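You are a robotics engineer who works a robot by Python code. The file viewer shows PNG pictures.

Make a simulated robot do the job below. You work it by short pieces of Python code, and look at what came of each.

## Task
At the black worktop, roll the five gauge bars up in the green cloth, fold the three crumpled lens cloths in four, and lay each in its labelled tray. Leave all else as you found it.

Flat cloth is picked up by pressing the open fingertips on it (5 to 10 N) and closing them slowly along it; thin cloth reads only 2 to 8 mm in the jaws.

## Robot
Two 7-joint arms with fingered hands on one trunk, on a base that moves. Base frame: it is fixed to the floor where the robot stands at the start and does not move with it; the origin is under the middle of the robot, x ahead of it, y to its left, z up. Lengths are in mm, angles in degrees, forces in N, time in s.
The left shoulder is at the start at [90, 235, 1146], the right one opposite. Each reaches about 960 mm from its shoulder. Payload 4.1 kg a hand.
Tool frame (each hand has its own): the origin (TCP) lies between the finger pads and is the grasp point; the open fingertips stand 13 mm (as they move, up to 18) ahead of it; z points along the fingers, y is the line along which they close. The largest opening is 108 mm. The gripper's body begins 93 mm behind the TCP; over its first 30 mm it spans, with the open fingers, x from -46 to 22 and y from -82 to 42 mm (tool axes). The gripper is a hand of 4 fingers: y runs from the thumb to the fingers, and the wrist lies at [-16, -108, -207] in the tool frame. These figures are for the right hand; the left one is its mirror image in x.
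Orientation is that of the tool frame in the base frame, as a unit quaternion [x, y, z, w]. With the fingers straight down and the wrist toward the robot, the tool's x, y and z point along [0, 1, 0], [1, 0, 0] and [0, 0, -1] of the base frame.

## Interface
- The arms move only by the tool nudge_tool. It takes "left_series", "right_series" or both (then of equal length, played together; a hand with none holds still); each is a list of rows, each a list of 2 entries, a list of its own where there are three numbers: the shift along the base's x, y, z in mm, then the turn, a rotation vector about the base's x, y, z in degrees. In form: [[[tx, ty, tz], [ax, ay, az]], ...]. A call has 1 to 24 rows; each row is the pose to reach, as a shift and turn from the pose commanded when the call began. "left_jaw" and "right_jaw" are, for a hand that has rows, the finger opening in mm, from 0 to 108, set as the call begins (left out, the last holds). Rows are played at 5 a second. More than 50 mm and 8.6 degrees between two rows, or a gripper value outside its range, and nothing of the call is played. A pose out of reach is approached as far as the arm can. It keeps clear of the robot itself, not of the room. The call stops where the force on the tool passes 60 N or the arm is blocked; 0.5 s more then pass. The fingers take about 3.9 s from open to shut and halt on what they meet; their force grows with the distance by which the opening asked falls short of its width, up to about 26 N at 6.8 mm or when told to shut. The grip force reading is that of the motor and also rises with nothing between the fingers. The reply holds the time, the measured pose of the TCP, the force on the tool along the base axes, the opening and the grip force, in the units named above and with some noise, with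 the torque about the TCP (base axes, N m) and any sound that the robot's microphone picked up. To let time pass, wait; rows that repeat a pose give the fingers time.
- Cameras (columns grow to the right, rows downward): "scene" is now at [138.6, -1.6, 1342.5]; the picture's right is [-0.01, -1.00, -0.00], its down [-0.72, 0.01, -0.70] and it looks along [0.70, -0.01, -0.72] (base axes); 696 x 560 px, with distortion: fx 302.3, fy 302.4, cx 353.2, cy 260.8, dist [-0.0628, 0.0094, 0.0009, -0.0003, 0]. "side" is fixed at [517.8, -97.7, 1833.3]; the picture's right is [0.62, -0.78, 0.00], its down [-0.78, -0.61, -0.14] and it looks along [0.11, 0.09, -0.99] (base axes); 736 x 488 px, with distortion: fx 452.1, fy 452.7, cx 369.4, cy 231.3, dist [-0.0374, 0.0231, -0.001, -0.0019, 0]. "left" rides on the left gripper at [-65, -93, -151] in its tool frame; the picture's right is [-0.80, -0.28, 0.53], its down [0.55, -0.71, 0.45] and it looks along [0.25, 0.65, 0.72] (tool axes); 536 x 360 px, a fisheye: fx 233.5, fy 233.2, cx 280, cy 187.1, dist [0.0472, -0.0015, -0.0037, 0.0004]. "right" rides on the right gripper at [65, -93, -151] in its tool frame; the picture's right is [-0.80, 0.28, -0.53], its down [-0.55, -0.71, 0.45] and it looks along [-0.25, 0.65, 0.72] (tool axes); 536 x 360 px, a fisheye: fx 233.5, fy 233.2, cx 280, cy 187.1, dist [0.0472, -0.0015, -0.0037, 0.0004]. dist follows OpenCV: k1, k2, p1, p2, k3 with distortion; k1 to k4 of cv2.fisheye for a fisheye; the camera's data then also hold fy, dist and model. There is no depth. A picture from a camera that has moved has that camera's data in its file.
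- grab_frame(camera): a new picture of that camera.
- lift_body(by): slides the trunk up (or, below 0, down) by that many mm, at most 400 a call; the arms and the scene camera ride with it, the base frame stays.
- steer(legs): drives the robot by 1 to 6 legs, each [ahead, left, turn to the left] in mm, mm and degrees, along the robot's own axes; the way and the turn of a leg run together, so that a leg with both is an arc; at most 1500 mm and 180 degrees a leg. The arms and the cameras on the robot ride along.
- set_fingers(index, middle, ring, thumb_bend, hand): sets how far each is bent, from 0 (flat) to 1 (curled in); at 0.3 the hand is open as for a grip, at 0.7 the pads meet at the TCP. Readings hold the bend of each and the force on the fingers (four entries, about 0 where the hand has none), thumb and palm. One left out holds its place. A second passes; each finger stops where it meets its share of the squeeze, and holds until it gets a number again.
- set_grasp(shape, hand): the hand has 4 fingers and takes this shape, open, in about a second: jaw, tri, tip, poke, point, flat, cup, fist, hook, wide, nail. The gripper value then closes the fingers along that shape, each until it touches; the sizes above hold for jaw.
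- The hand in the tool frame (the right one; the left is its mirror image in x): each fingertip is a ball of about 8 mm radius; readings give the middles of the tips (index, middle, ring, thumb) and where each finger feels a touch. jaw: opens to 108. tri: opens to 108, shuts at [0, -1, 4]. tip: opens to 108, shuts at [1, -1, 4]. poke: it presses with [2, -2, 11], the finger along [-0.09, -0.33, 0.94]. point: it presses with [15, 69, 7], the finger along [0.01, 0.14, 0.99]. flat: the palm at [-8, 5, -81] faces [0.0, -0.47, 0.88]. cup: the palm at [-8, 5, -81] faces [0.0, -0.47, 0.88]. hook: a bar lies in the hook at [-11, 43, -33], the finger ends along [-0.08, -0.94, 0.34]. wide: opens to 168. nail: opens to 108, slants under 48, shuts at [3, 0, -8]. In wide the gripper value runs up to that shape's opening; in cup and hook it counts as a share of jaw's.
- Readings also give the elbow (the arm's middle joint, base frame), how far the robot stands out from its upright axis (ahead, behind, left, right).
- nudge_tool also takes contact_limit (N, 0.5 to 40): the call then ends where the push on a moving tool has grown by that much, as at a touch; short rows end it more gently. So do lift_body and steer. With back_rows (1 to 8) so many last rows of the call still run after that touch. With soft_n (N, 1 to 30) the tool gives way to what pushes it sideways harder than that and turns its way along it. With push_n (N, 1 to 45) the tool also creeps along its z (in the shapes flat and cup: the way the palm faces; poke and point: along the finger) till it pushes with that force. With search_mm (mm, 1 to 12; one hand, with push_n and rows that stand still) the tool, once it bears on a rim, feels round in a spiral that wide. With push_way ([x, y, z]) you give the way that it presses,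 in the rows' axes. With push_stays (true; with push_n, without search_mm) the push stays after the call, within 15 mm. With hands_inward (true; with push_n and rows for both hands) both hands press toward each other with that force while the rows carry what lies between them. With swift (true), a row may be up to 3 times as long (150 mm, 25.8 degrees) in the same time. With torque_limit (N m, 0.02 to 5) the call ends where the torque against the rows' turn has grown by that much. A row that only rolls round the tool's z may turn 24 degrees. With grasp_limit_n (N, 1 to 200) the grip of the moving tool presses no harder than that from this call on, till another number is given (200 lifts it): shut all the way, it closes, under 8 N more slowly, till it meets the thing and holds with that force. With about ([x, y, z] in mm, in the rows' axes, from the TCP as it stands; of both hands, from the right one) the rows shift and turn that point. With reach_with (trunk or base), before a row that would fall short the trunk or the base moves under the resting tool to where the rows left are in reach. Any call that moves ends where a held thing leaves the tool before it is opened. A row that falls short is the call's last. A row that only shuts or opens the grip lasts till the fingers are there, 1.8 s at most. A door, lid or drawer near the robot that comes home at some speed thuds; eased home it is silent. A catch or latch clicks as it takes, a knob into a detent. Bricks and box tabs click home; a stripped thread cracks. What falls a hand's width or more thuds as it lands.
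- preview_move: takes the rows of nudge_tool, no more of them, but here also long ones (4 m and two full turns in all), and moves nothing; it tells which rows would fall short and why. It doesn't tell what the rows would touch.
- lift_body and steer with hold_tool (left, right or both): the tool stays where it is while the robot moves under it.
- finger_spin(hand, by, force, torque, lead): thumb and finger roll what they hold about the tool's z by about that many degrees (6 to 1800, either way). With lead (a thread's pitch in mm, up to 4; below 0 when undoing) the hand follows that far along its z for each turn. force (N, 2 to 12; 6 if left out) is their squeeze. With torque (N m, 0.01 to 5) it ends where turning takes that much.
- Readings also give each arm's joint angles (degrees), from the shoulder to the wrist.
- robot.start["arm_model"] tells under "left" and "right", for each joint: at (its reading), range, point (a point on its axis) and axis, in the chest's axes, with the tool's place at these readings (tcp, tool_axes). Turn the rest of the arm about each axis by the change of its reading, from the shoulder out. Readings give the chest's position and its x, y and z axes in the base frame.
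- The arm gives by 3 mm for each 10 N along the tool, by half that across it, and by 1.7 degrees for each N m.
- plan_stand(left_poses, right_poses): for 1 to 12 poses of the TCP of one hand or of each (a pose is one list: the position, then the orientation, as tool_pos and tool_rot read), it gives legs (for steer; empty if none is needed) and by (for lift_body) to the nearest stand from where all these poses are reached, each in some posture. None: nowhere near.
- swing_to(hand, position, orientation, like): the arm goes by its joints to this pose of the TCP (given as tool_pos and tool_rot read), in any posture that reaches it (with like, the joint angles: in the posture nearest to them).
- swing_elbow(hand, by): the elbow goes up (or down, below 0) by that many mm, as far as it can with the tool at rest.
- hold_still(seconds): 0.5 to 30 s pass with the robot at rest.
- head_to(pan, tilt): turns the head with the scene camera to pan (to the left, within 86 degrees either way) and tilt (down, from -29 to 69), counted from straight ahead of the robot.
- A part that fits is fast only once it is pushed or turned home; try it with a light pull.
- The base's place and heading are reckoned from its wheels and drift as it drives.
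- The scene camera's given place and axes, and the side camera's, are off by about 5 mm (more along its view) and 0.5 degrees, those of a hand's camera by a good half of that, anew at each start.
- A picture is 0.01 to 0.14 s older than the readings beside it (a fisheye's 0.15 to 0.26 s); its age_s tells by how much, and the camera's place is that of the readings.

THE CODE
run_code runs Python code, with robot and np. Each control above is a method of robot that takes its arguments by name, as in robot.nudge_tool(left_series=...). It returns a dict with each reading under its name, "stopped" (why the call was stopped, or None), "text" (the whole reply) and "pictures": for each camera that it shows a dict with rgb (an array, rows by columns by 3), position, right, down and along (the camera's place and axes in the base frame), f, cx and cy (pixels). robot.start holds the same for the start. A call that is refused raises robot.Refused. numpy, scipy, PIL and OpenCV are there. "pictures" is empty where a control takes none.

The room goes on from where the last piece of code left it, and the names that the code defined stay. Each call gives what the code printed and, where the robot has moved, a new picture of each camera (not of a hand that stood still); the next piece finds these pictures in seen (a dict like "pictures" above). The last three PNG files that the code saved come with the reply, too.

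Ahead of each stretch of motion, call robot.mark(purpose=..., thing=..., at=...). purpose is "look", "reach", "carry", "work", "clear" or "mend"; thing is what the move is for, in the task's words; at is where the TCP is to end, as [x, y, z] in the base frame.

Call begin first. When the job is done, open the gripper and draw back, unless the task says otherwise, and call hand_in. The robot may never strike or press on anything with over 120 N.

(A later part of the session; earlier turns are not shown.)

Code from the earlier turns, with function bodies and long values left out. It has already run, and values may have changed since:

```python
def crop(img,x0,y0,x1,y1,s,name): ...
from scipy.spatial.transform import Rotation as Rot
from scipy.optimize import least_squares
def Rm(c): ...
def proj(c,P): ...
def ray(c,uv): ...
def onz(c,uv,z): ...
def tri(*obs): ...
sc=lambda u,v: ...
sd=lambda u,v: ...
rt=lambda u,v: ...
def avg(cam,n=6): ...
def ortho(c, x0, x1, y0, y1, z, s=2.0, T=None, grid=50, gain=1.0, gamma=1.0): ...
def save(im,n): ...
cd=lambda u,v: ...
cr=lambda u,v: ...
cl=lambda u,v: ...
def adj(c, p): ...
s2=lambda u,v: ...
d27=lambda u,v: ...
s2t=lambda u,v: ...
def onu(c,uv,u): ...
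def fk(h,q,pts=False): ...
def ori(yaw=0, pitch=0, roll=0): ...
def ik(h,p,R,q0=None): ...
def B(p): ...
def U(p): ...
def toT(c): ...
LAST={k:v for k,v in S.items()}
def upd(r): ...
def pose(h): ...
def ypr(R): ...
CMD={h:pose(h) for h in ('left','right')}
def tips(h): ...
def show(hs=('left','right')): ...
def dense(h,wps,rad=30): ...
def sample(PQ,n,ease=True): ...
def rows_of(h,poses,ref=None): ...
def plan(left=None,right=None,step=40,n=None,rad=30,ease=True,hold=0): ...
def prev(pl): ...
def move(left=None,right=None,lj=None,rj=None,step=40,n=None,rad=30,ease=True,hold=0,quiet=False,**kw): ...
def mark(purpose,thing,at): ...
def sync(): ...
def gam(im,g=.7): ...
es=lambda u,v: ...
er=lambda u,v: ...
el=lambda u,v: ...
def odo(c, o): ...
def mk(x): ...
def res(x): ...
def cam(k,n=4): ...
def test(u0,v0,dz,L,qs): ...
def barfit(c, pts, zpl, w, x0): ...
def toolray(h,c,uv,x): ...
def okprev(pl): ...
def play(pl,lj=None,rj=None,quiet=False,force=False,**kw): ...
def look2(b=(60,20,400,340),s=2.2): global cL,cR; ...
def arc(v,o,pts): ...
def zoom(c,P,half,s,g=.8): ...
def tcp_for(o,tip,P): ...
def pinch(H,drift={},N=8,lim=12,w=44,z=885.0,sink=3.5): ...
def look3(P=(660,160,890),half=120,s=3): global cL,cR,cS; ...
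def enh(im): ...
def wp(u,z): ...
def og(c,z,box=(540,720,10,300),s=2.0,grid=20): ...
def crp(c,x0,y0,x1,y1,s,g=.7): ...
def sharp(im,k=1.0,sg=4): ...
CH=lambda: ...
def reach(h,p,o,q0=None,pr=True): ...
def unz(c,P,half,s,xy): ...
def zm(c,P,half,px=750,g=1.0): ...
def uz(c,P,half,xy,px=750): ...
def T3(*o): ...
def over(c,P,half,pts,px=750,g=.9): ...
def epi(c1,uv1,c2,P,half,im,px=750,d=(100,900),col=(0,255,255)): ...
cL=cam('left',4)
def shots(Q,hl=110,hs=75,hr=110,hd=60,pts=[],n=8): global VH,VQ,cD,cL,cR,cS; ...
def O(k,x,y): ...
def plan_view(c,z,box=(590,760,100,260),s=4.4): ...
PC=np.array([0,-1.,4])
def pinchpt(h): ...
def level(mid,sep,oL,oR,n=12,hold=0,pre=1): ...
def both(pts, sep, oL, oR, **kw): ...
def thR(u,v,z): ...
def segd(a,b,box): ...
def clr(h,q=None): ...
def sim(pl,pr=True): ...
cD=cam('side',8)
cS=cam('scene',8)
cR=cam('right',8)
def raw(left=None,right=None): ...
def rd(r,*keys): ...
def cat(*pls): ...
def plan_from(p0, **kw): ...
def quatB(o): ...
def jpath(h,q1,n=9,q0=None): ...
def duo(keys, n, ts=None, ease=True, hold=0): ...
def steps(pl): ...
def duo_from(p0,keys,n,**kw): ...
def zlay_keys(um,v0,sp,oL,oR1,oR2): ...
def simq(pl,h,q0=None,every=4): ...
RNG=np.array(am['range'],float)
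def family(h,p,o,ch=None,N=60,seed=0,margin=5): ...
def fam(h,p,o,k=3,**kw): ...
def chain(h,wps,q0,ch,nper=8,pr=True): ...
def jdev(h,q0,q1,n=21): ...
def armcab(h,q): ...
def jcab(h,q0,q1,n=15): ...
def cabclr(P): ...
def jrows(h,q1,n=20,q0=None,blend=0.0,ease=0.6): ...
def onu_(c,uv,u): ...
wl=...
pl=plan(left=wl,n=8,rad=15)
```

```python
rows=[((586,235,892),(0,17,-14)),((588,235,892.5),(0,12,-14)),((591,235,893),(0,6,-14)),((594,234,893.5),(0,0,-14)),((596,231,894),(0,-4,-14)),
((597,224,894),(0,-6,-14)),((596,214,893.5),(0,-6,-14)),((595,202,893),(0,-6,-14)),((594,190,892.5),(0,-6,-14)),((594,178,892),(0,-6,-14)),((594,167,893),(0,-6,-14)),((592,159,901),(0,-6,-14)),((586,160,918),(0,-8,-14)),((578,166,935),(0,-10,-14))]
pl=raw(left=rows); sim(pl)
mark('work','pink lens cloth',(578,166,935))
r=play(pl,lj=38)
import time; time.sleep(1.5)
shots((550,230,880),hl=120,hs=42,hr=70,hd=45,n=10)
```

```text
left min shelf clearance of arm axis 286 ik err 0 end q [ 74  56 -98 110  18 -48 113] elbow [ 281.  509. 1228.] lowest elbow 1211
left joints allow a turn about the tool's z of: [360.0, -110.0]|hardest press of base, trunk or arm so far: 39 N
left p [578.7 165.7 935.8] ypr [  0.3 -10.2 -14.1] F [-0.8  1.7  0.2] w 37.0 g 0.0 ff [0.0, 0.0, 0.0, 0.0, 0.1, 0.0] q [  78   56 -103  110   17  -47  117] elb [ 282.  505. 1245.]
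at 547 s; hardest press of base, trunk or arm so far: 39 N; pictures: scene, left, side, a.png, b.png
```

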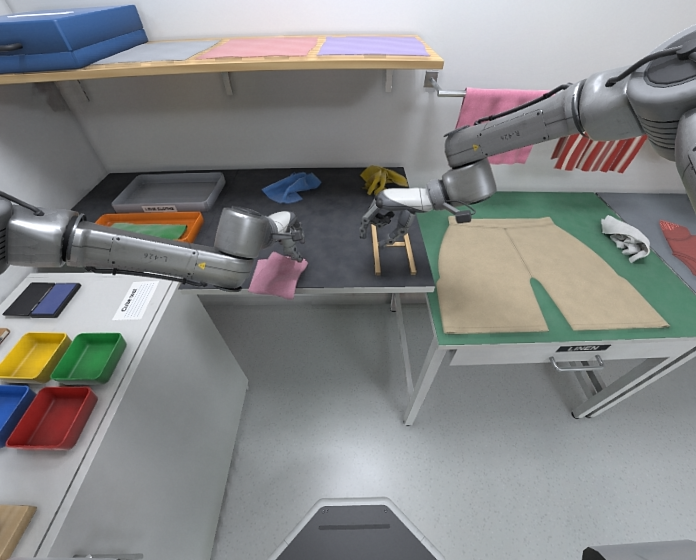

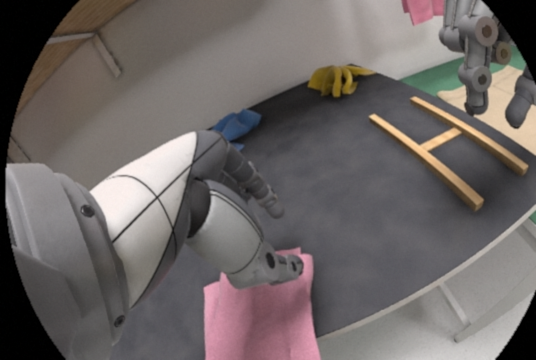

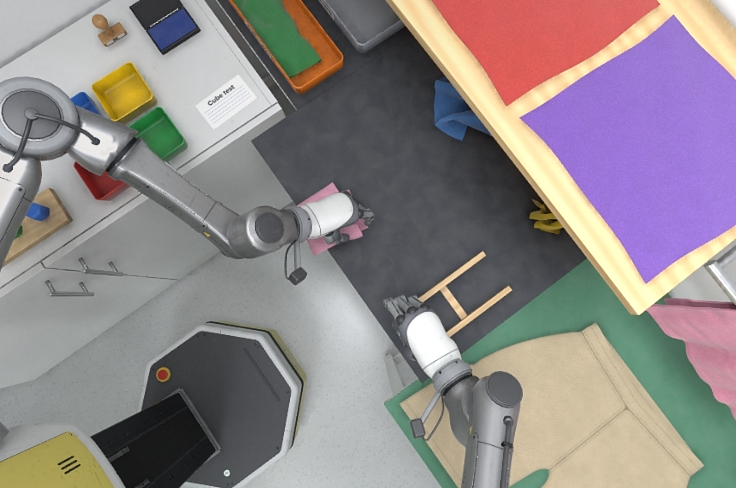

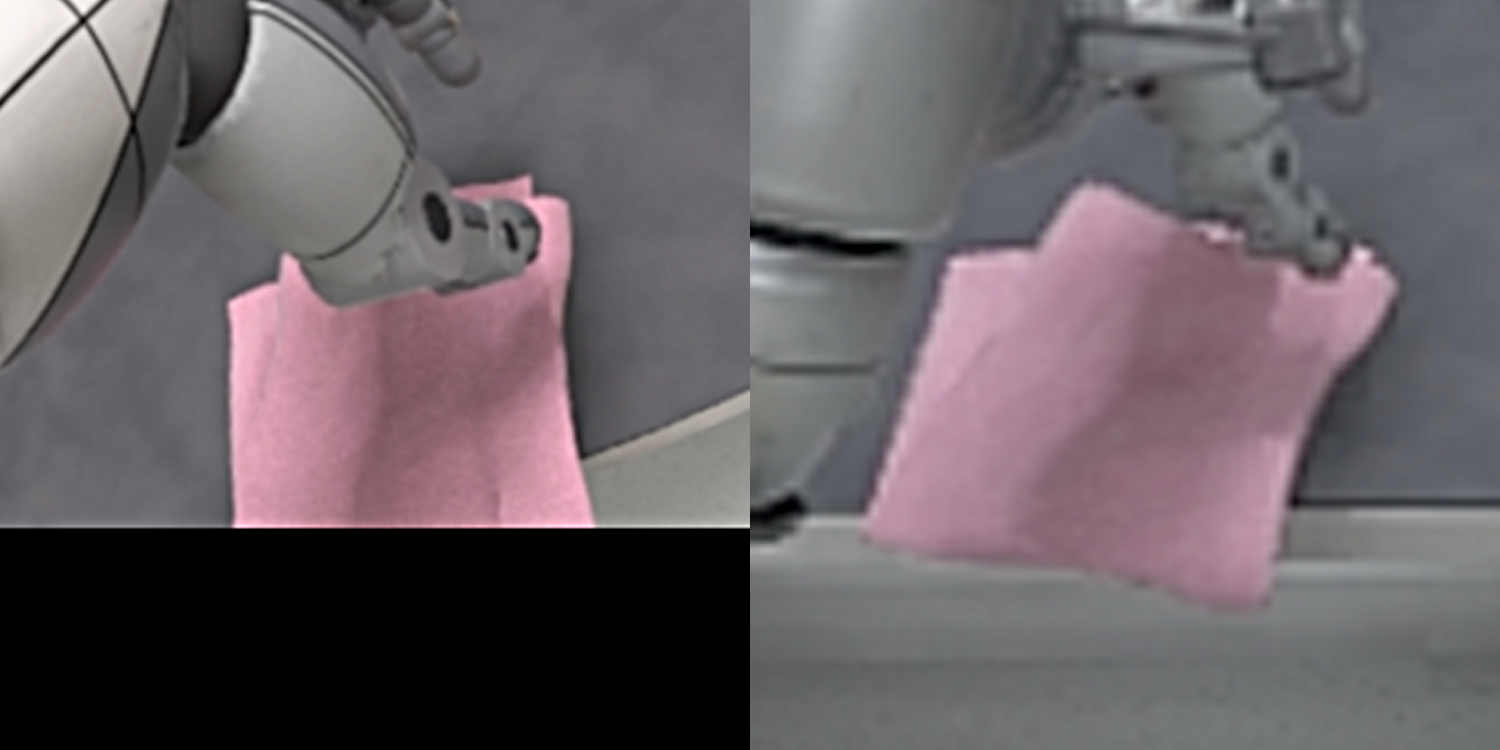

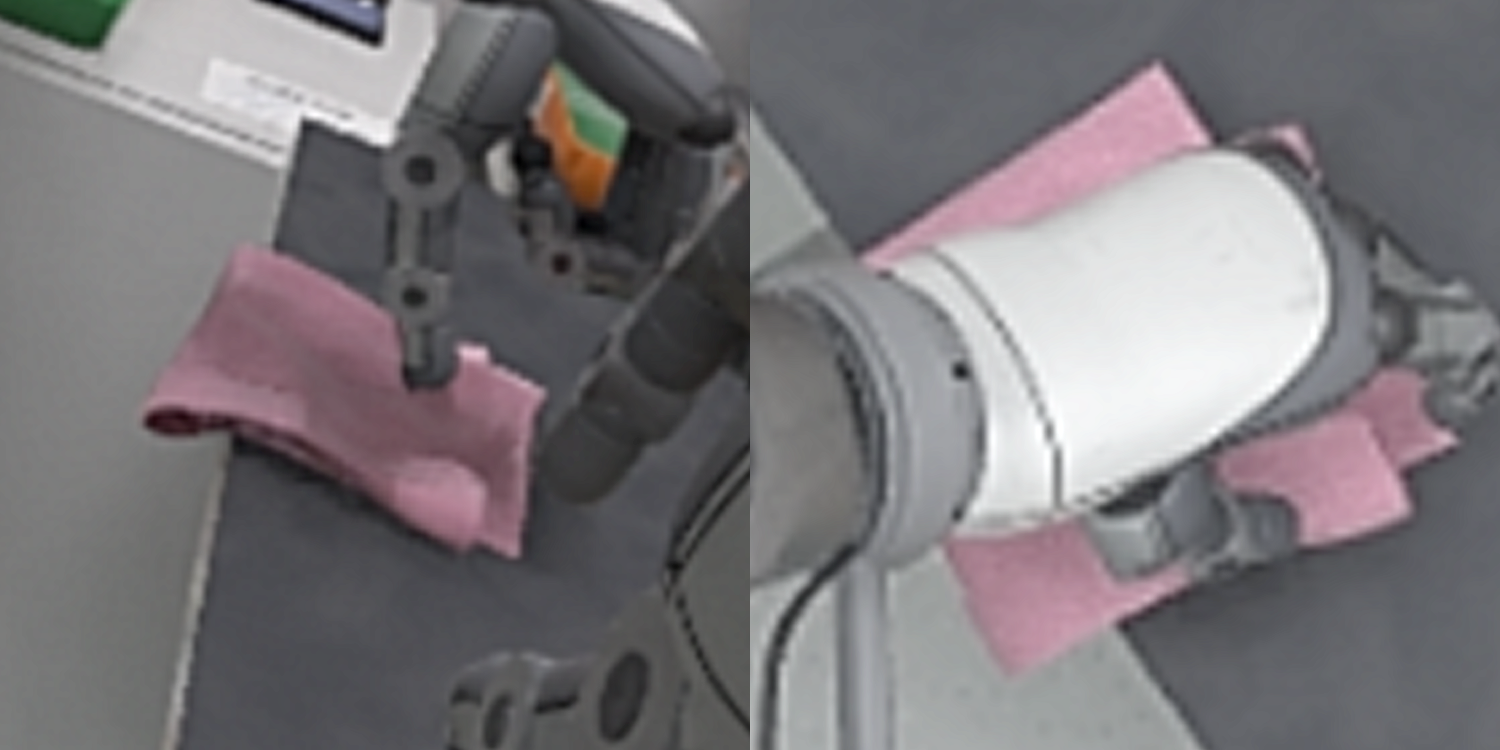

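```python
save(np.hstack([ortho(cS,450,650,130,330,878,s=3.6,gamma=.8,grid=25),ortho(cD,450,650,130,330,878,s=3.6,gamma=.8,grid=25)]),'c.png')
save(np.hstack([ortho(cL,450,650,130,330,878,s=3.6,gamma=.8,grid=25),ortho(cR,450,650,130,330,878,s=3.6,gamma=.8,grid=25)]),'d.png')
print('upper left corner');T3(O('S',1090,183),O('L',285,253),O('D',1295,125))
print('lower left corner');T3(O('S',948,258),O('L',229,302),O('D',1160,60))
print('layer3 right corner');T3(O('L',532,177),O('R',518,557),O('D',1457,442))
print('layer4 right corner');T3(O('L',567,200),O('R',468,548),O('D',1412,510),O('S',1398,285))
print('nose right');T3(O('R',145,418),O('D',1013,677),O('S',1268,603))
print('nose left');T3(O('R',240,245),O('S',865,535))
```

```text
upper left corner
[619.7 257.  880.4] [ 8.  10.3  3.6]
lower left corner
[605.7 294.3 869.5] [1.8 2.2 0.9]
layer3 right corner
[607.7 166.6 868.2] [2.6 1.8 2.6]
layer4 right corner
[587.9 157.2 874.5] [2.2 2.4 2.9 1.2]
nose right
[480.2 184.1 864. ] [2.4 2.1 1.2]
nose left
[492.3 290.8 879.5] [0.9 0.9]
at 547 s; hardest press of base, trunk or arm so far: 39 N; pictures: c.png, d.png
```

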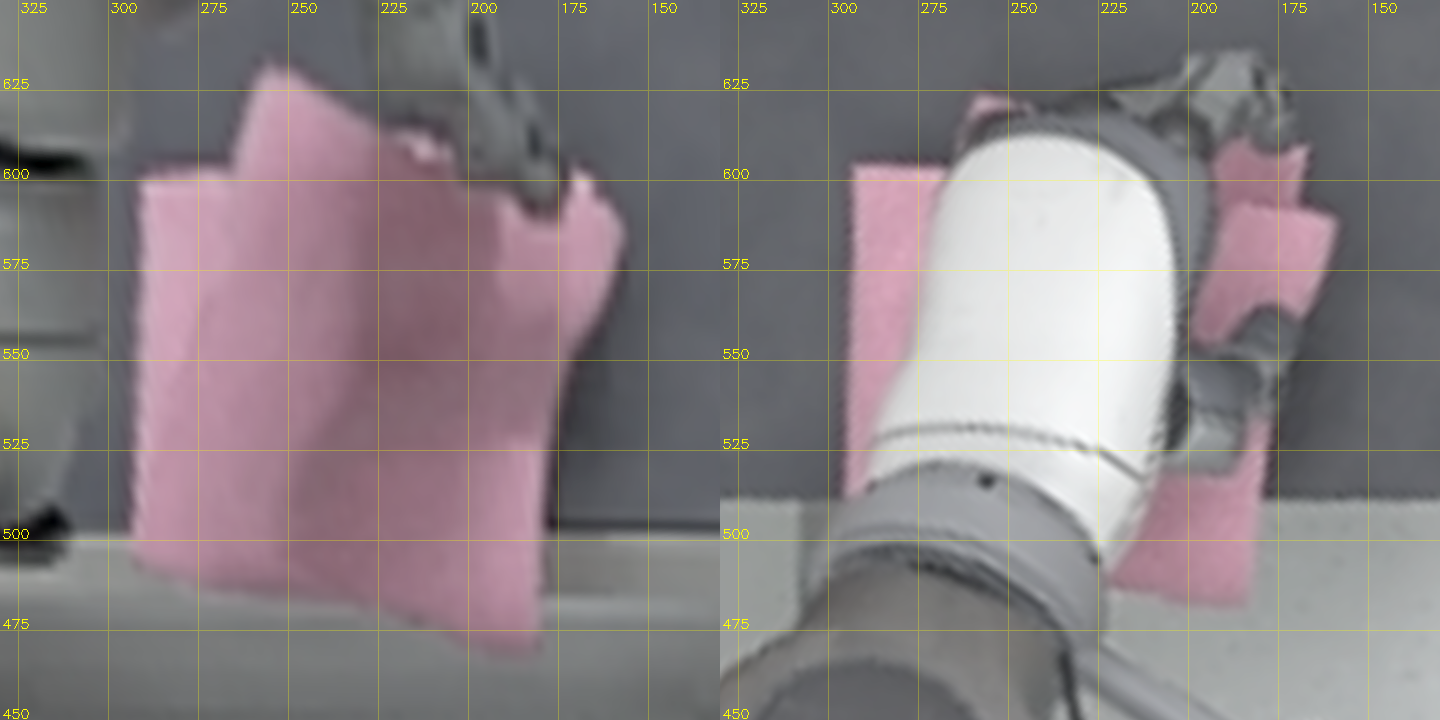

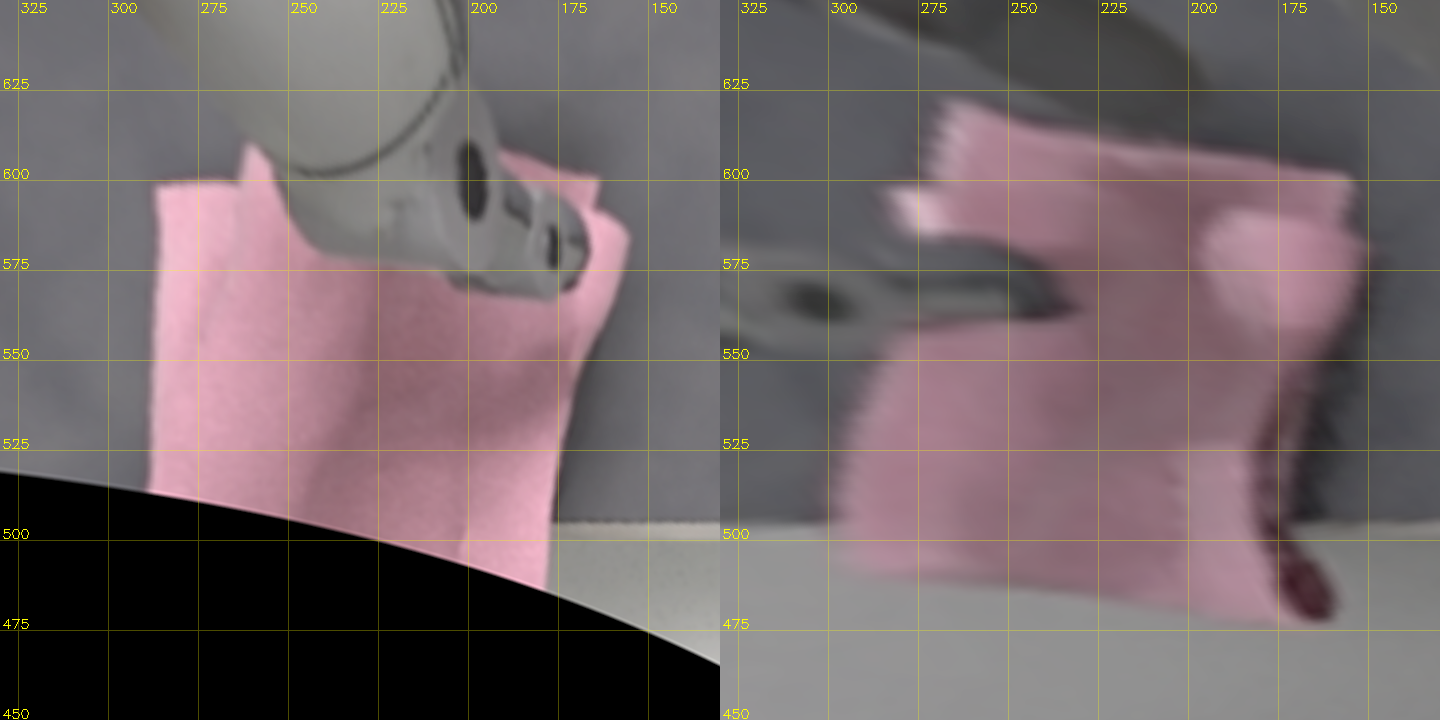

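```python
pl=plan(left=[((590,240,955),(0,-2,-14)),((612,318,950),(0,6,-18))],n=6)
sim(pl)
mark('mend','pink lens cloth',(612,318,950))
r=play(pl)
time.sleep(1)
shots((550,230,880),hl=110,hs=42,hr=70,hd=45,n=10)
save(np.hstack([ortho(cL,450,650,130,330,878,s=3.6,gamma=1.3,grid=25),ortho(cD,450,650,130,330,878,s=3.6,gamma=1.3,grid=25)]),'c.png')
```

```text
left min shelf clearance of arm axis 278 ik err 0 end q [  96   63 -125   97   70  -15   80] elbow [ 264.  513. 1344.] lowest elbow 1250
left joints allow a turn about the tool's z of: [0.0, -130.0]|hardest press of base, trunk or arm so far: 39 N
left p [611.5 317.3 949.5] ypr [ -0.1   6.  -18. ] F [-1.1  3.5  0.6] w 37.0 g 0.1 ff [0.1, 0.0, 0.1, 0.1, 0.1, 0.0] q [  96   63 -124   98   68  -16   80] elb [ 258.  518. 1344.]
at 550 s; hardest press of base, trunk or arm so far: 39 N; pictures: scene, left, side, a.png, b.png, c.png
```

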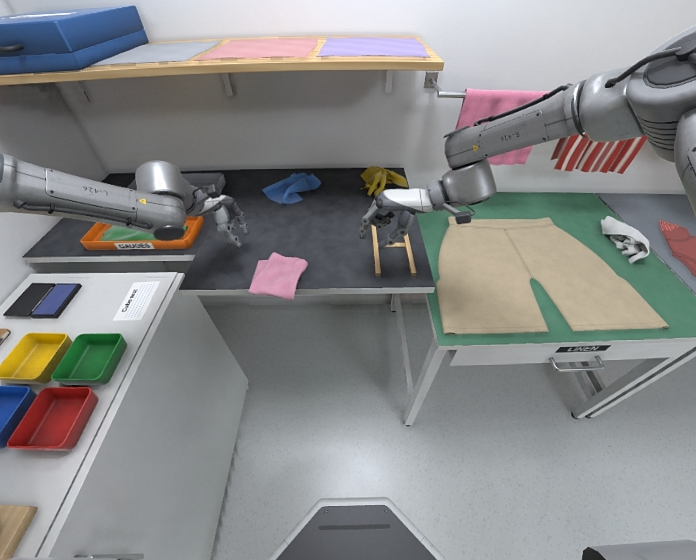

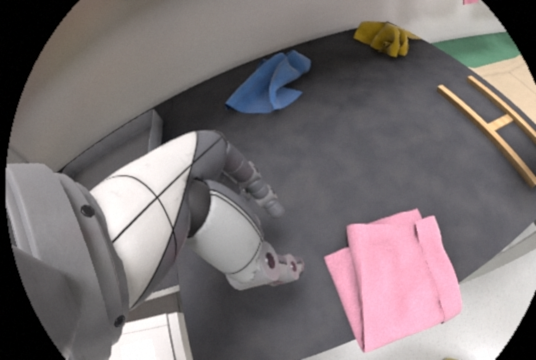

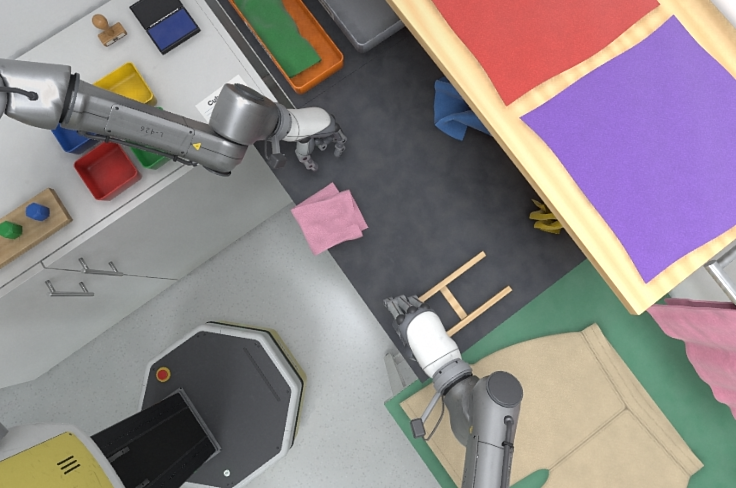

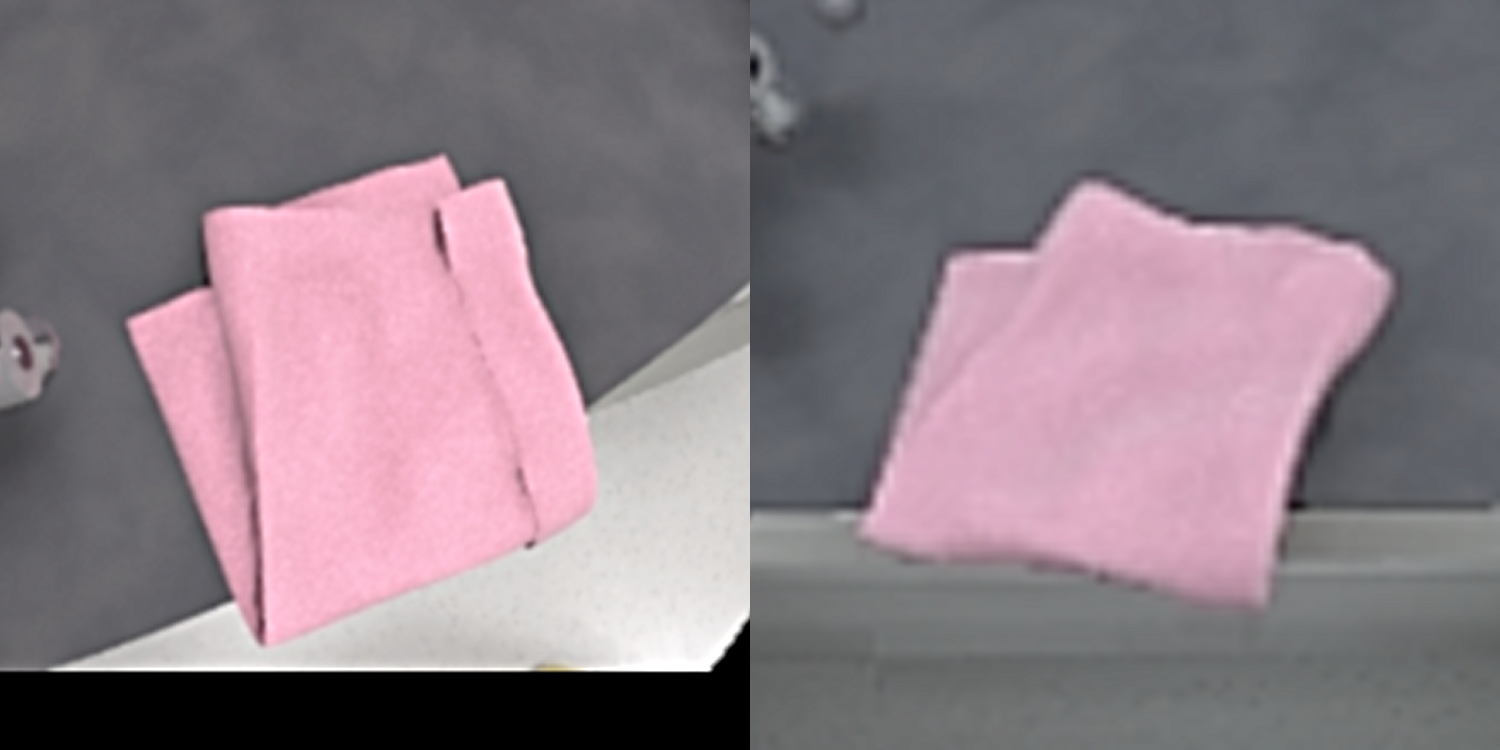

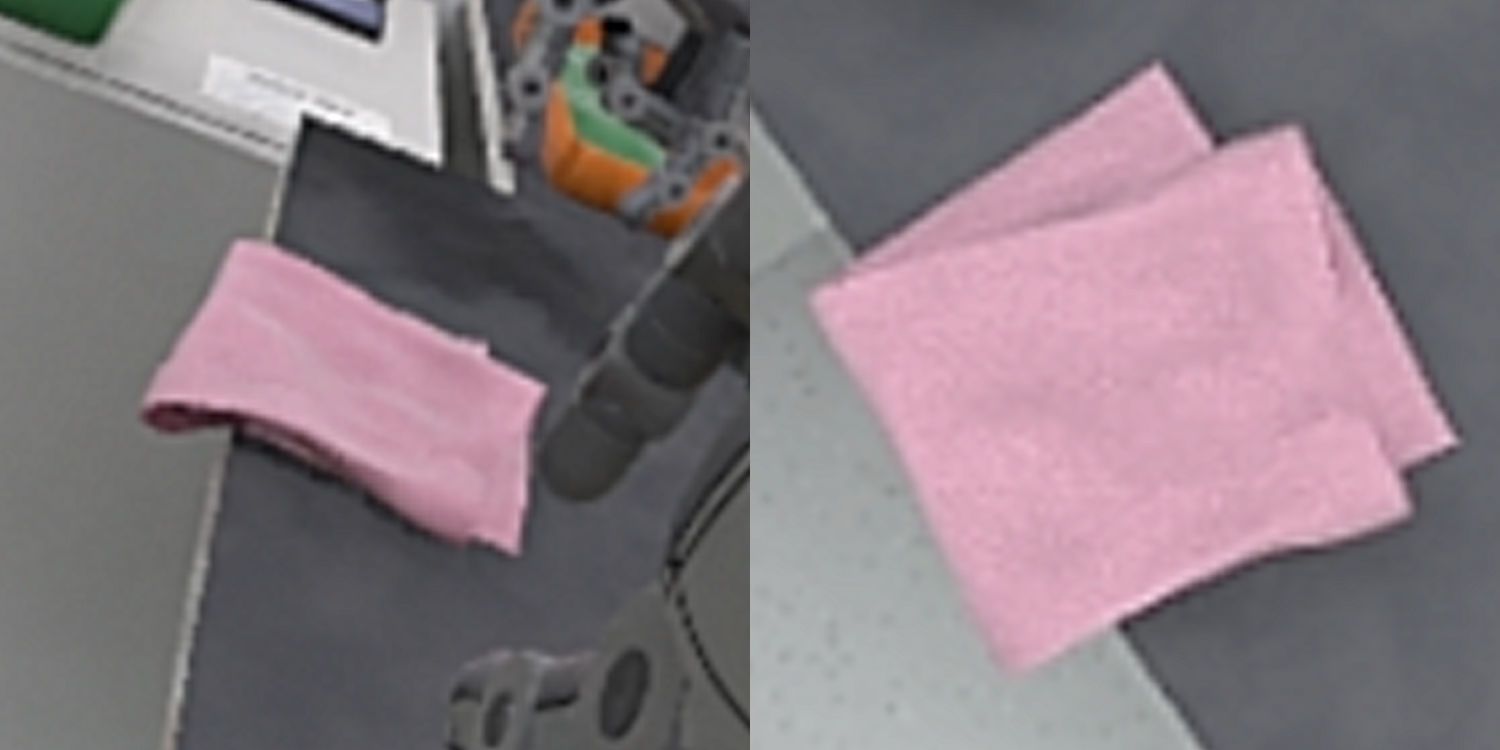

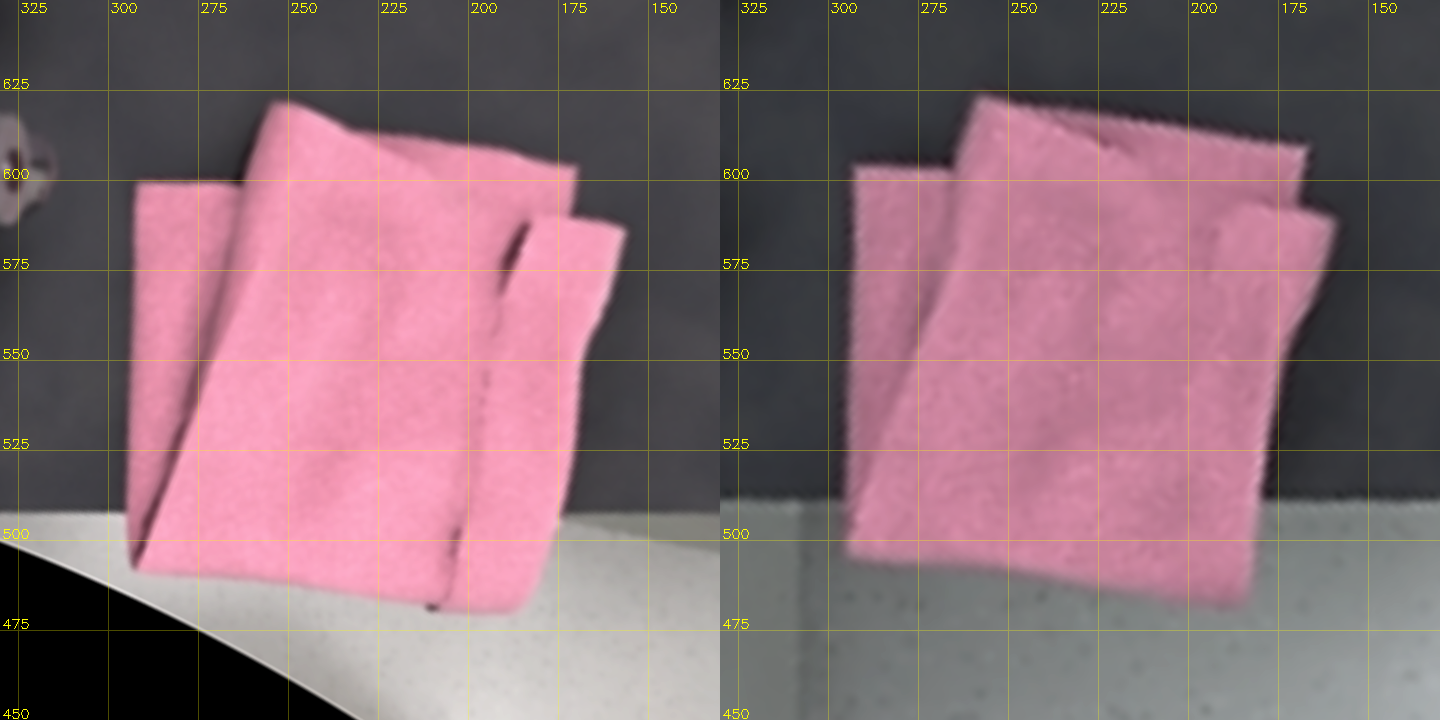

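```python
am=robot.start['arm_model']
for h in ('left','right'):
    print(h,[j['range'] for j in am[h]['joints']] if 'joints' in am[h] else am[h].keys())
ch=(-37,168,1236)
qR=np.array(LAST['right_joint angles']); qL=np.array(LAST['left_joint angles'])
print('R')
q1=chain('right',[((590,150,960),(55,-12,12)),((587,182,884),(45,-5,12)),((610,160,1050),(35,-20,25)),((625,130,1208),(20,-25,40)),((625,130,1208),(0,-25,40))],qR,ch)
print('R to zlay')
q2=chain('right',[((560,85,1130),(30,-33,45)),((697,190,1128),(68,-42,12)),((697,342,964),(70,-30,12)),((697,191,888),(74,-15,12))],q1,ch)
print('L')
q3=chain('left',[((640,330,1000),(0,-5,-60)),((625,215,985),(0,-5,-78)),((522,290,1130),(-15,-10,-22)),((488,190,1128),(28,-8,-22)),((488,342,964),(28,-8,-22)),((488,191,888),(28,-8,-22))],qL,ch)
```

```text
left dict_keys(['at', 'range', 'point', 'axis', 'slides', 'tcp', 'tool_axes'])
right dict_keys(['at', 'range', 'point', 'axis', 'slides', 'tcp', 'tool_axes'])
R
    (590, 150, 960) (55, -12, 12) err 0 [ 109.   38. -131.   88. -135.  -17.  -98.] elb [ 401. -141. 1396.] wr [ 554.   -4. 1132.]
    (587, 182, 884) (45, -5, 12) err 0 [ 104.   29. -129.   84. -129.   -4.  -95.] elb [ 423.  -95. 1348.] wr [ 540.   52. 1073.]
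    (610, 160, 1050) (35, -20, 25) err 0 [ 106.   51. -117.   94. -125.   -7.  -97.] elb [ 375. -218. 1395.] wr [ 535.  -17. 1183.]
    (625, 130, 1208) (20, -25, 40) err 0 [ 119.   61. -120.   97. -119.  -11.  -84.] elb [ 313. -257. 1464.] wr [ 524.  -62. 1297.]
    (625, 130, 1208) (0, -25, 40) err 0 [  95.   66.  -79.  112. -138.   35.  -72.] elb [ 324. -310. 1367.] wr [ 464.  -15. 1297.]
R to zlay
    (560, 85, 1130) (30, -33, 45) err 0 [  85.   73.  -89.  106. -151.  -17.  -77.] elb [ 290. -357. 1324.] wr [ 497. -134. 1184.]
    (697, 190, 1128) (68, -42, 12) err 0 [  95.   44.  -97.   66. -161.  -40.  -89.] elb [ 405. -192. 1329.] wr [ 672.  -30. 1204.]
    (697, 342, 964) (70, -30, 12) err 0 [  92.   13. -108.   38. -161.  -40.  -85.] elb [ 430.   -6. 1243.] wr [ 686.  140. 1082.]
    (697, 191, 888) (74, -15, 12) err 0 [  90.   16. -125.   34. -161.  -53.  -83.] elb [ 433.  -39. 1230.] wr [ 711.   25. 1052.]
L
    (640, 330, 1000) (0, -5, -60) err 0 [ 46.  65. -66. 106.  37.  -5. 102.] elb [ 253.  714. 1147.] wr [ 524.  517. 1080.]
    (625, 215, 985) (0, -5, -78) err 0 [ 33.  44. -52. 102.  31.  -4. 101.] elb [ 249.  635. 1012.] wr [ 515.  421. 1003.]
    (522, 290, 1130) (-15, -10, -22) err 0 [ 70.  76. -67. 139.  50. -49.  86.] elb [ 260.  722. 1282.] wr [ 412.  415. 1294.]
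    (488, 190, 1128) (28, -8, -22) err 12 [  83.   41.  -72.  141.   47. -112.  142.] elb [ 410.  536. 1264.] wr [ 336.  203. 1300.]
    (488, 342, 964) (28, -8, -22) err 22 [  20.   35.  -41.  140.   -2. -101.   88.] elb [184. 599. 940.] wr [ 327.  361. 1133.]
    (488, 191, 888) (28, -8, -22) err 0 [  24.   17.  -59.  121.  -18. -100.   96.] elb [207. 483. 902.] wr [ 327.  210. 1057.]
at 550 s; hardest press of base, trunk or arm so far: 39 N; pictures: none, as the robot has not moved
```

```python
def bestq(h,p,o,ch,q0,w=1.0):
    # posture of the same wrist class with the largest margin
    R=o if np.ndim(o)==2 else ori(*o); lo,hi=RNG[:,0],RNG[:,1]; mid=(lo+hi)/2; half=(hi-lo)/2
    p=np.array(p,float)-np.array(ch,float)
    def f(q):
        T,Rt=fk(h,q); return np.r_[T-p,200*Rot.from_matrix(Rt@R.T).as_rotvec(),1.5*w*((q-mid)/half)**5]
    s=least_squares(f,np.clip(q0,lo+1,hi-1),bounds=(lo,hi),max_nfev=80)
    q=s.x; e=np.linalg.norm(s.fun[:6]); o_=fk(h,q,True)
    return q,e,np.minimum(q-lo,hi-q).min(),np.array(o_[2][3])+ch
qL0=np.array([70,60,-80,125,30,-70,110.]); qR0=np.array([95,30,-105,55,-140,-40,-85.])
for ch in [(-37,168,1236),(-75,168,1236),(-75,168,1180),(-111,200,1180),(-111,140,1180)]:
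    print('ch',ch)
    for oL in [(28,-8,-22),(28,0,-35),(40,5,-30)]:
        res=[bestq('left',p,oL,ch,qL0) for p in [(485,190,1128),(485,342,964),(485,191,888)]]
        print('  L',oL,[(int(e),int(m),int(q[5]),int(q[3]),int(el[2])) for q,e,m,el in res])
    for oR in [(70,-30,12),(62,-25,25)]:
        res=[bestq('right',p,oR,ch,qR0) for p in [(700,190,1128),(700,342,964),(700,191,888)]]
        print('  R',oR,[(int(e),int(m),int(q[4]),int(q[3]),int(el[2])) for q,e,m,el in res])
```

```text
ch (-37, 168, 1236)
  L (28, -8, -22) [(0, 0, -102, 143, 1335), (0, 2, -98, 141, 1011), (0, 12, -102, 122, 930)]
  L (28, 0, -35) [(3, 0, -114, 143, 1115), (0, 1, -81, 142, 1014), (0, 17, -88, 126, 925)]
  L (40, 5, -30) [(0, 0, -101, 143, 1316), (0, 2, -102, 141, 979), (0, 11, -103, 124, 936)]
  R (70, -30, 12) [(0, 19, -141, 55, 1398), (0, 21, -139, 31, 1248), (0, 21, -140, 35, 1209)]
  R (62, -25, 25) [(0, 18, -143, 48, 1383), (0, 15, -145, 17, 1214), (0, 19, -144, 23, 1183)]
ch (-75, 168, 1236)
  L (28, -8, -22) [(0, 5, -94, 138, 1357), (0, 7, -92, 136, 1061), (0, 16, -98, 119, 983)]
  L (28, 0, -35) [(0, 4, -96, 139, 1228), (0, 7, -77, 136, 1033), (0, 22, -84, 121, 943)]
  L (40, 5, -30) [(0, 6, -97, 137, 1308), (0, 7, -95, 136, 1036), (0, 15, -99, 119, 951)]
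  R (70, -30, 12) [(0, 18, -143, 40, 1362), (7, 0, -163, 7, 1190), (3, 0, -163, 7, 1149)]
  R (62, -25, 25) [(0, 17, -145, 29, 1335), (19, 0, -163, 7, 1191), (15, 0, -163, 7, 1150)]
ch (-75, 168, 1180)
  L (28, -8, -22) [(0, 6, -90, 137, 1361), (0, 2, -97, 141, 1044), (0, 13, -101, 127, 1054)]
  L (28, 0, -35) [(0, 4, -93, 139, 1243), (0, 3, -83, 140, 1008), (0, 16, -92, 127, 916)]
  L (40, 5, -30) [(0, 7, -93, 136, 1321), (0, 2, -96, 141, 1053), (0, 12, -102, 127, 1000)]
  R (70, -30, 12) [(0, 18, -144, 39, 1336), (0, 6, -155, 8, 1167), (0, 20, -143, 22, 1158)]
  R (62, -25, 25) [(0, 17, -146, 28, 1308), (11, 0, -163, 7, 1164), (4, 0, -163, 7, 1122)]
ch (-111, 200, 1180)
  L (28, -8, -22) [(0, 15, -88, 128, 1355), (0, 9, -91, 134, 1107), (0, 17, -97, 119, 1060)]
  L (28, 0, -35) [(0, 12, -90, 131, 1247), (0, 9, -85, 134, 997), (0, 24, -89, 119, 935)]
  L (40, 5, -30) [(0, 16, -91, 127, 1317), (0, 9, -93, 134, 1083), (0, 15, -99, 119, 1004)]
  R (70, -30, 12) [(0, 10, -149, 12, 1266), (17, 0, -163, 7, 1164), (14, 0, -163, 7, 1124)]
  R (62, -25, 25) [(10, 0, -163, 7, 1251), (29, 0, -163, 6, 1165), (26, 0, -163, 7, 1125)]
ch (-111, 140, 1180)
  L (28, -8, -22) [(0, 10, -87, 133, 1340), (0, 8, -88, 135, 1065), (0, 19, -95, 124, 1040)]
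  L (28, 0, -35) [(0, 8, -88, 135, 1229), (0, 9, -75, 134, 1039), (0, 19, -85, 124, 936)]
  L (40, 5, -30) [(0, 11, -90, 132, 1306), (0, 8, -89, 135, 1066), (0, 17, -97, 123, 999)]
  R (70, -30, 12) [(1, 0, -163, 8, 1255), (28, 0, -163, 6, 1164), (17, 0, -163, 7, 1124)]
  R (62, -25, 25) [(13, 0, -163, 7, 1251), (40, 0, -163, 6, 1165), (29, 0, -163, 6, 1126)]
at 550 s; hardest press of base, trunk or arm so far: 39 N; pictures: none, as the robot has not moved
```

```python
print(CH())
mark('mend','pink lens cloth',(600,120,1000))
r=robot.steer(legs=[[61,128,0]]); upd(r); sync(); print(r['stopped'],CH()); show(['left','right'])
pl=plan(right=[((585,165,945),(45,-10,12)),((577,183,912),(30,-4,12))],left=[((650,400,1010),(0,-3,-45))],n=8)
sim(pl); steps(pl)
mark('mend','pink lens cloth',(577,183,912))
r=play(pl,lj=32,rj=44)
print(tips('right'))
shots((570,200,880),hl=110,hs=42,hr=90,hd=45,n=6)
```

```text
[-109.7   41.1 1235.3]
None [ -49.   169.6 1235.3]
left p [672.4 446.7 949.8] ypr [ -0.1   6.  -18.1] F [ 0.1  1.3 -0.3] w 37.0 g 0.1 ff [0.0, 0.0, 0.1, 0.0, 0.1, 0.0] q [  96   63 -124   98   69  -16   80] elb [ 318.  646. 1344.]
right p [ 599.6  122.3 1000.4] ypr [ 76.1 -24.9  11.8] F [ 0.3  1.6 -0.5] w 29.1 g 0.1 ff [0.0, 0.0, 0.0, 0.0, 0.0, 0.0] q [ 104   43 -127   76 -147  -46 -103] elb [ 388. -175. 1369.]
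left min shelf clearance of arm axis 228 ik err 0 end q [ 70  74 -92 105  51  -5  94] elbow [ 258.  719. 1262.] lowest elbow 1262
right min shelf clearance of arm axis 218 ik err 0 end q [ 102   35 -119   91 -125   15  -93] elbow [ 405. -131. 1350.] lowest elbow 1350
left max step 13 deg 4.7
right max step 19 deg 8.4
left joints allow a turn about the tool's z of: [120.0, -170.0]|right joints allow a turn about the tool's z of: [360.0, -130.0]|hardest press of base, trunk or arm so far: 39 N
left p [ 649.9  400.1 1009.6] ypr [  0.1  -3.  -45.1] F [-1.5  2.9 -2.2] w 30.2 g 0.1 ff [0.1, 0.0, 0.0, 0.1, 0.0, 0.0] q [ 70  74 -92 105  50  -6  95] elb [ 252.  720. 1261.]
right p [577.8 182.3 911.9] ypr [30.1 -4.  11.9] F [ 0.1  2.  -0.4] w 40.9 g 0.1 ff [0.1, 0.1, 0.0, 0.0, 0.0, 0.0] q [ 101   37 -117   92 -125   17  -96] elb [ 404. -142. 1346.]
[[602.4 197.6 909. ]
 [580.7 162.5 958.6]
 [587.  142.9 964.6]
 [553.2 165.7 905.6]]
at 554 s; hardest press of base, trunk or arm so far: 39 N; pictures: scene, right, left, side, a.png, b.png
```

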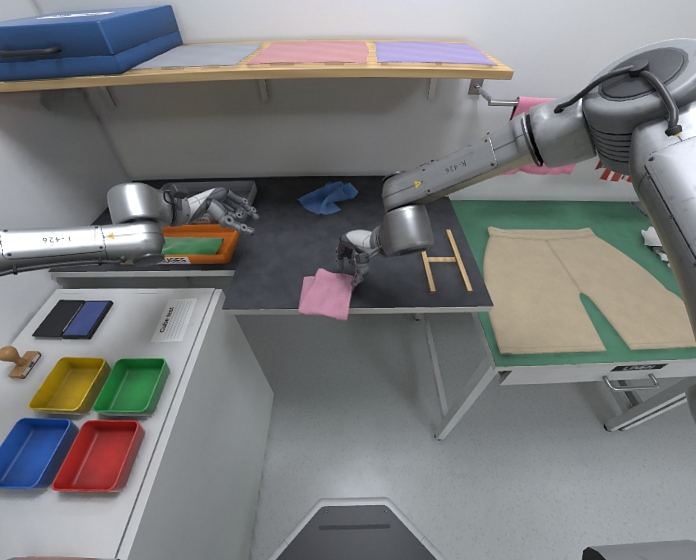

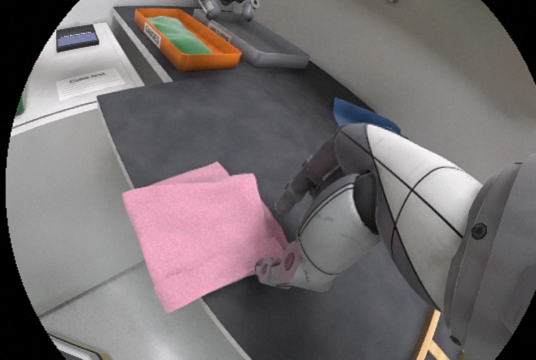

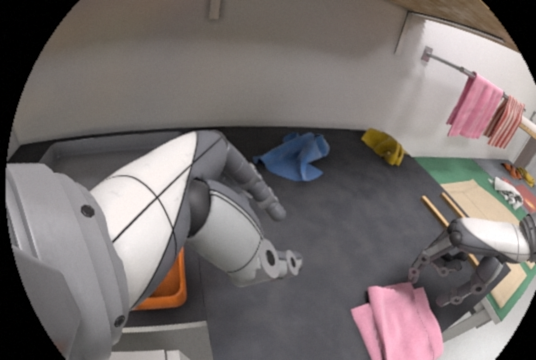

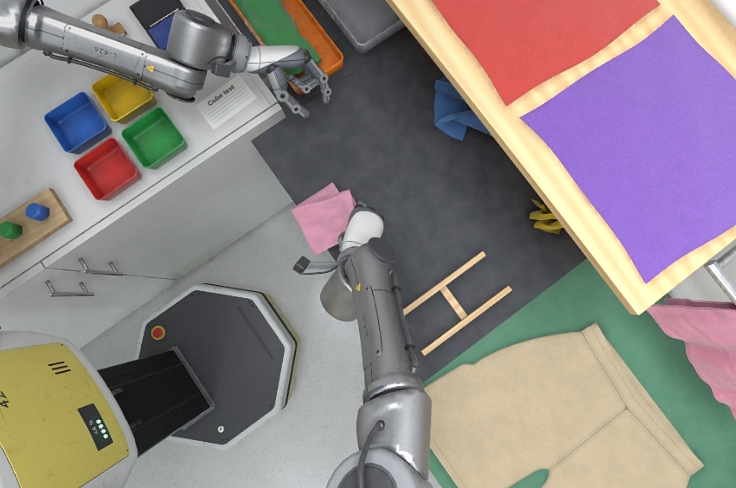

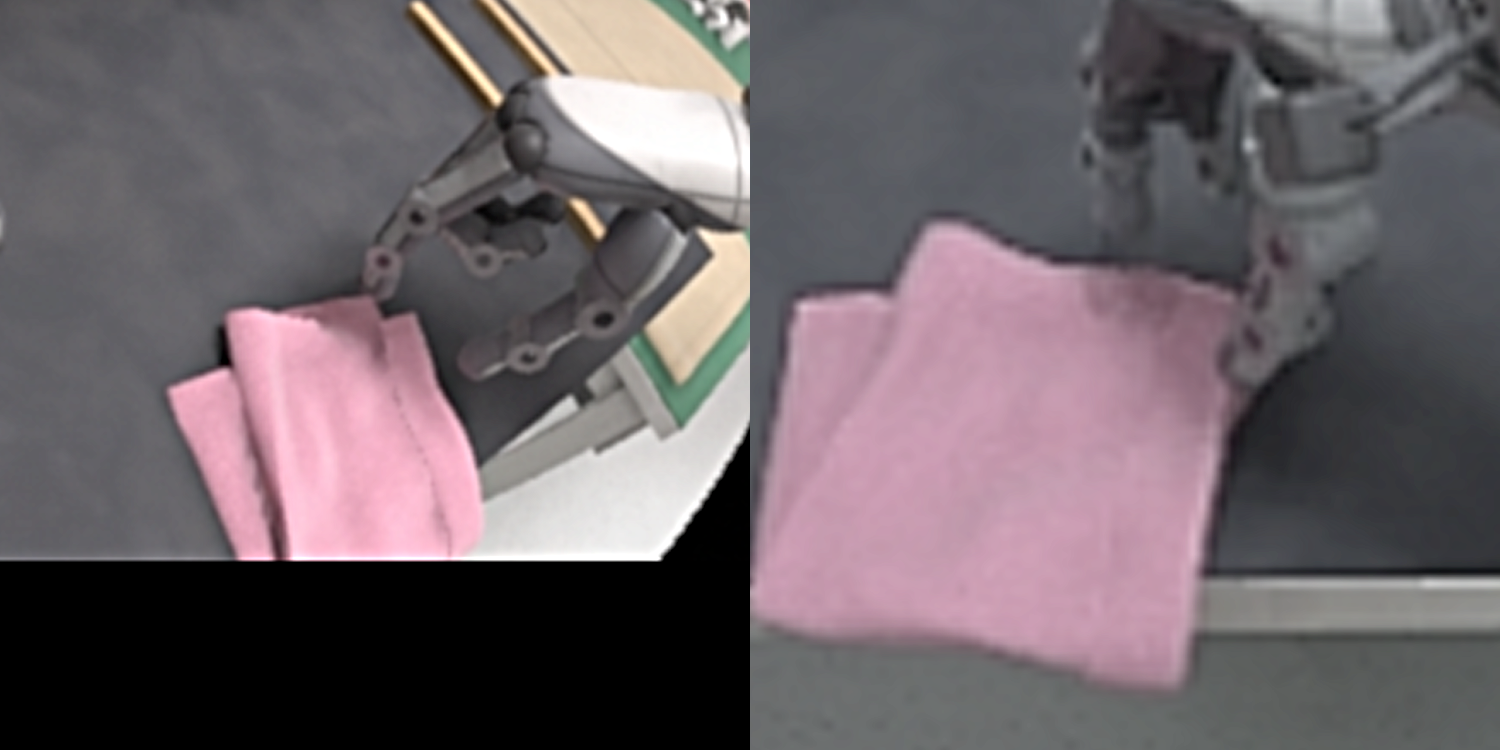

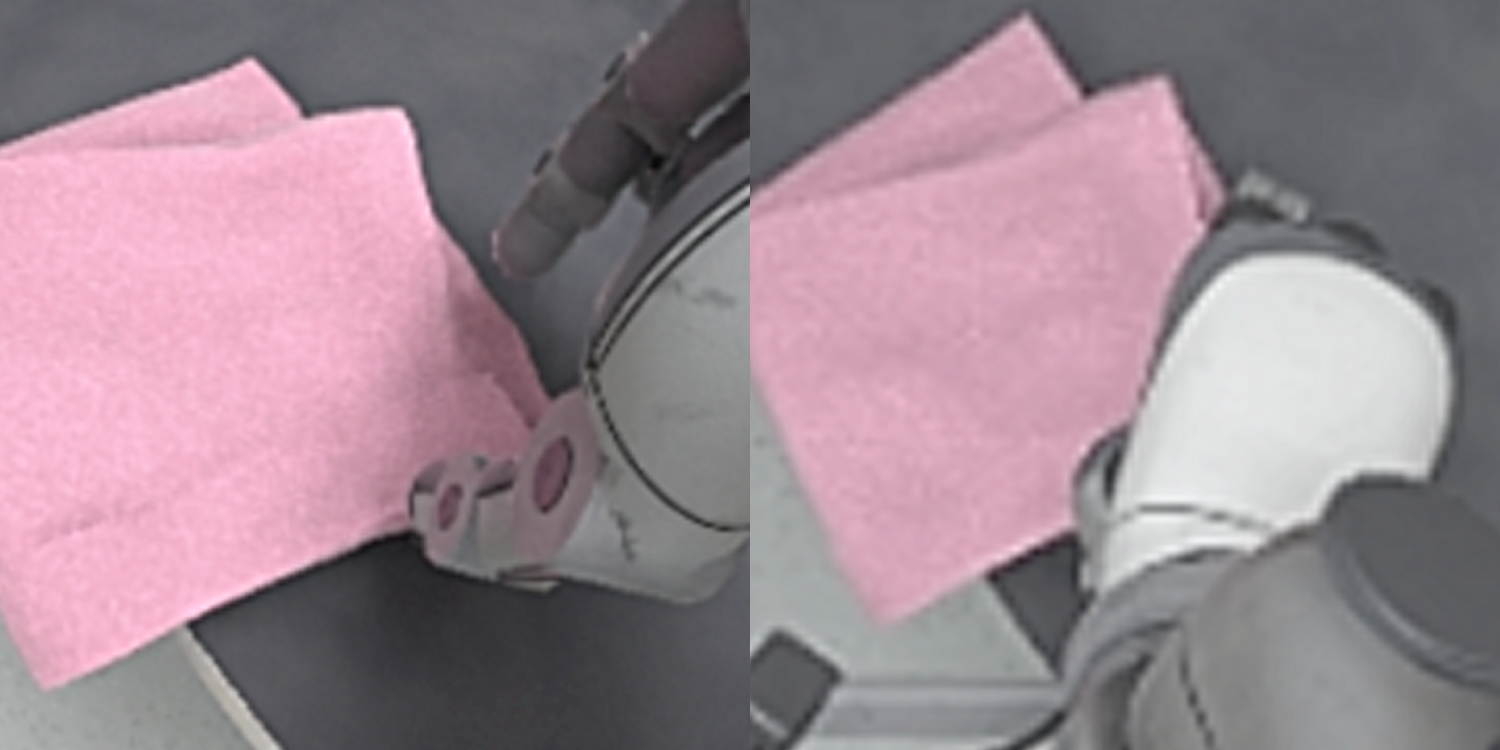

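```python
mark('mend','pink lens cloth',(581,192,886))
r=move(right=[((581,192,902),(18,0,12)),((581,192,889),(16,2,12))],n=4,quiet=True)
print(tips('right')[[0,3]])
r=play({'right':[CMD['right']]*3},push_n=5,quiet=True); print(LAST['right_contact_force'],pose('right')[0])
p,R=CMD['right']; rows=[(p+np.array([0,0,-3.0])*min(1,(i+1)/8),R) for i in range(11)]
r=play({'right':rows},rj=0,push_n=5,grasp_limit_n=12)
print(tips('right')[[0,3]])
r=move(right=[((590,190,925),(16,-4,14))],n=4)
shots((570,200,900),hl=110,hs=50,hr=90,hd=50,n=6)
```

```text
[[609.7 199.9 882.7]
 [554.1 180.9 885.4]]
[1.0, 1.1, 5.7] [581.6 191.9 885.2]
right joints allow a turn about the tool's z of: [150.0, -140.0]|hardest press of base, trunk or arm so far: 39 N
right p [581.6 192.1 884. ] ypr [16.2  1.9 12. ] F [-0.   0.4  4.7] w 13.9 g 12.4 ff [0.1, 0.0, 0.0, 0.0, 0.0, 0.0] q [  99   32 -115   88 -119   28  -89] elb [ 413. -116. 1322.]
[[590.9 198.  880.7]
 [574.6 190.9 883.2]]
right joints allow a turn about the tool's z of: [320.0, -150.0]|hardest press of base, trunk or arm so far: 39 N
right p [590.1 190.  922.1] ypr [16.  -3.9 14.1] F [-2.2  1.8 -1.5] w 12.5 g 12.3 ff [0.1, 0.0, 0.1, 0.0, 0.0, 0.1] q [  98   38 -109   94 -130   31  -82] elb [ 405. -147. 1332.]
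at 561 s; hardest press of base, trunk or arm so far: 39 N; pictures: scene, right, side, a.png, b.png
```

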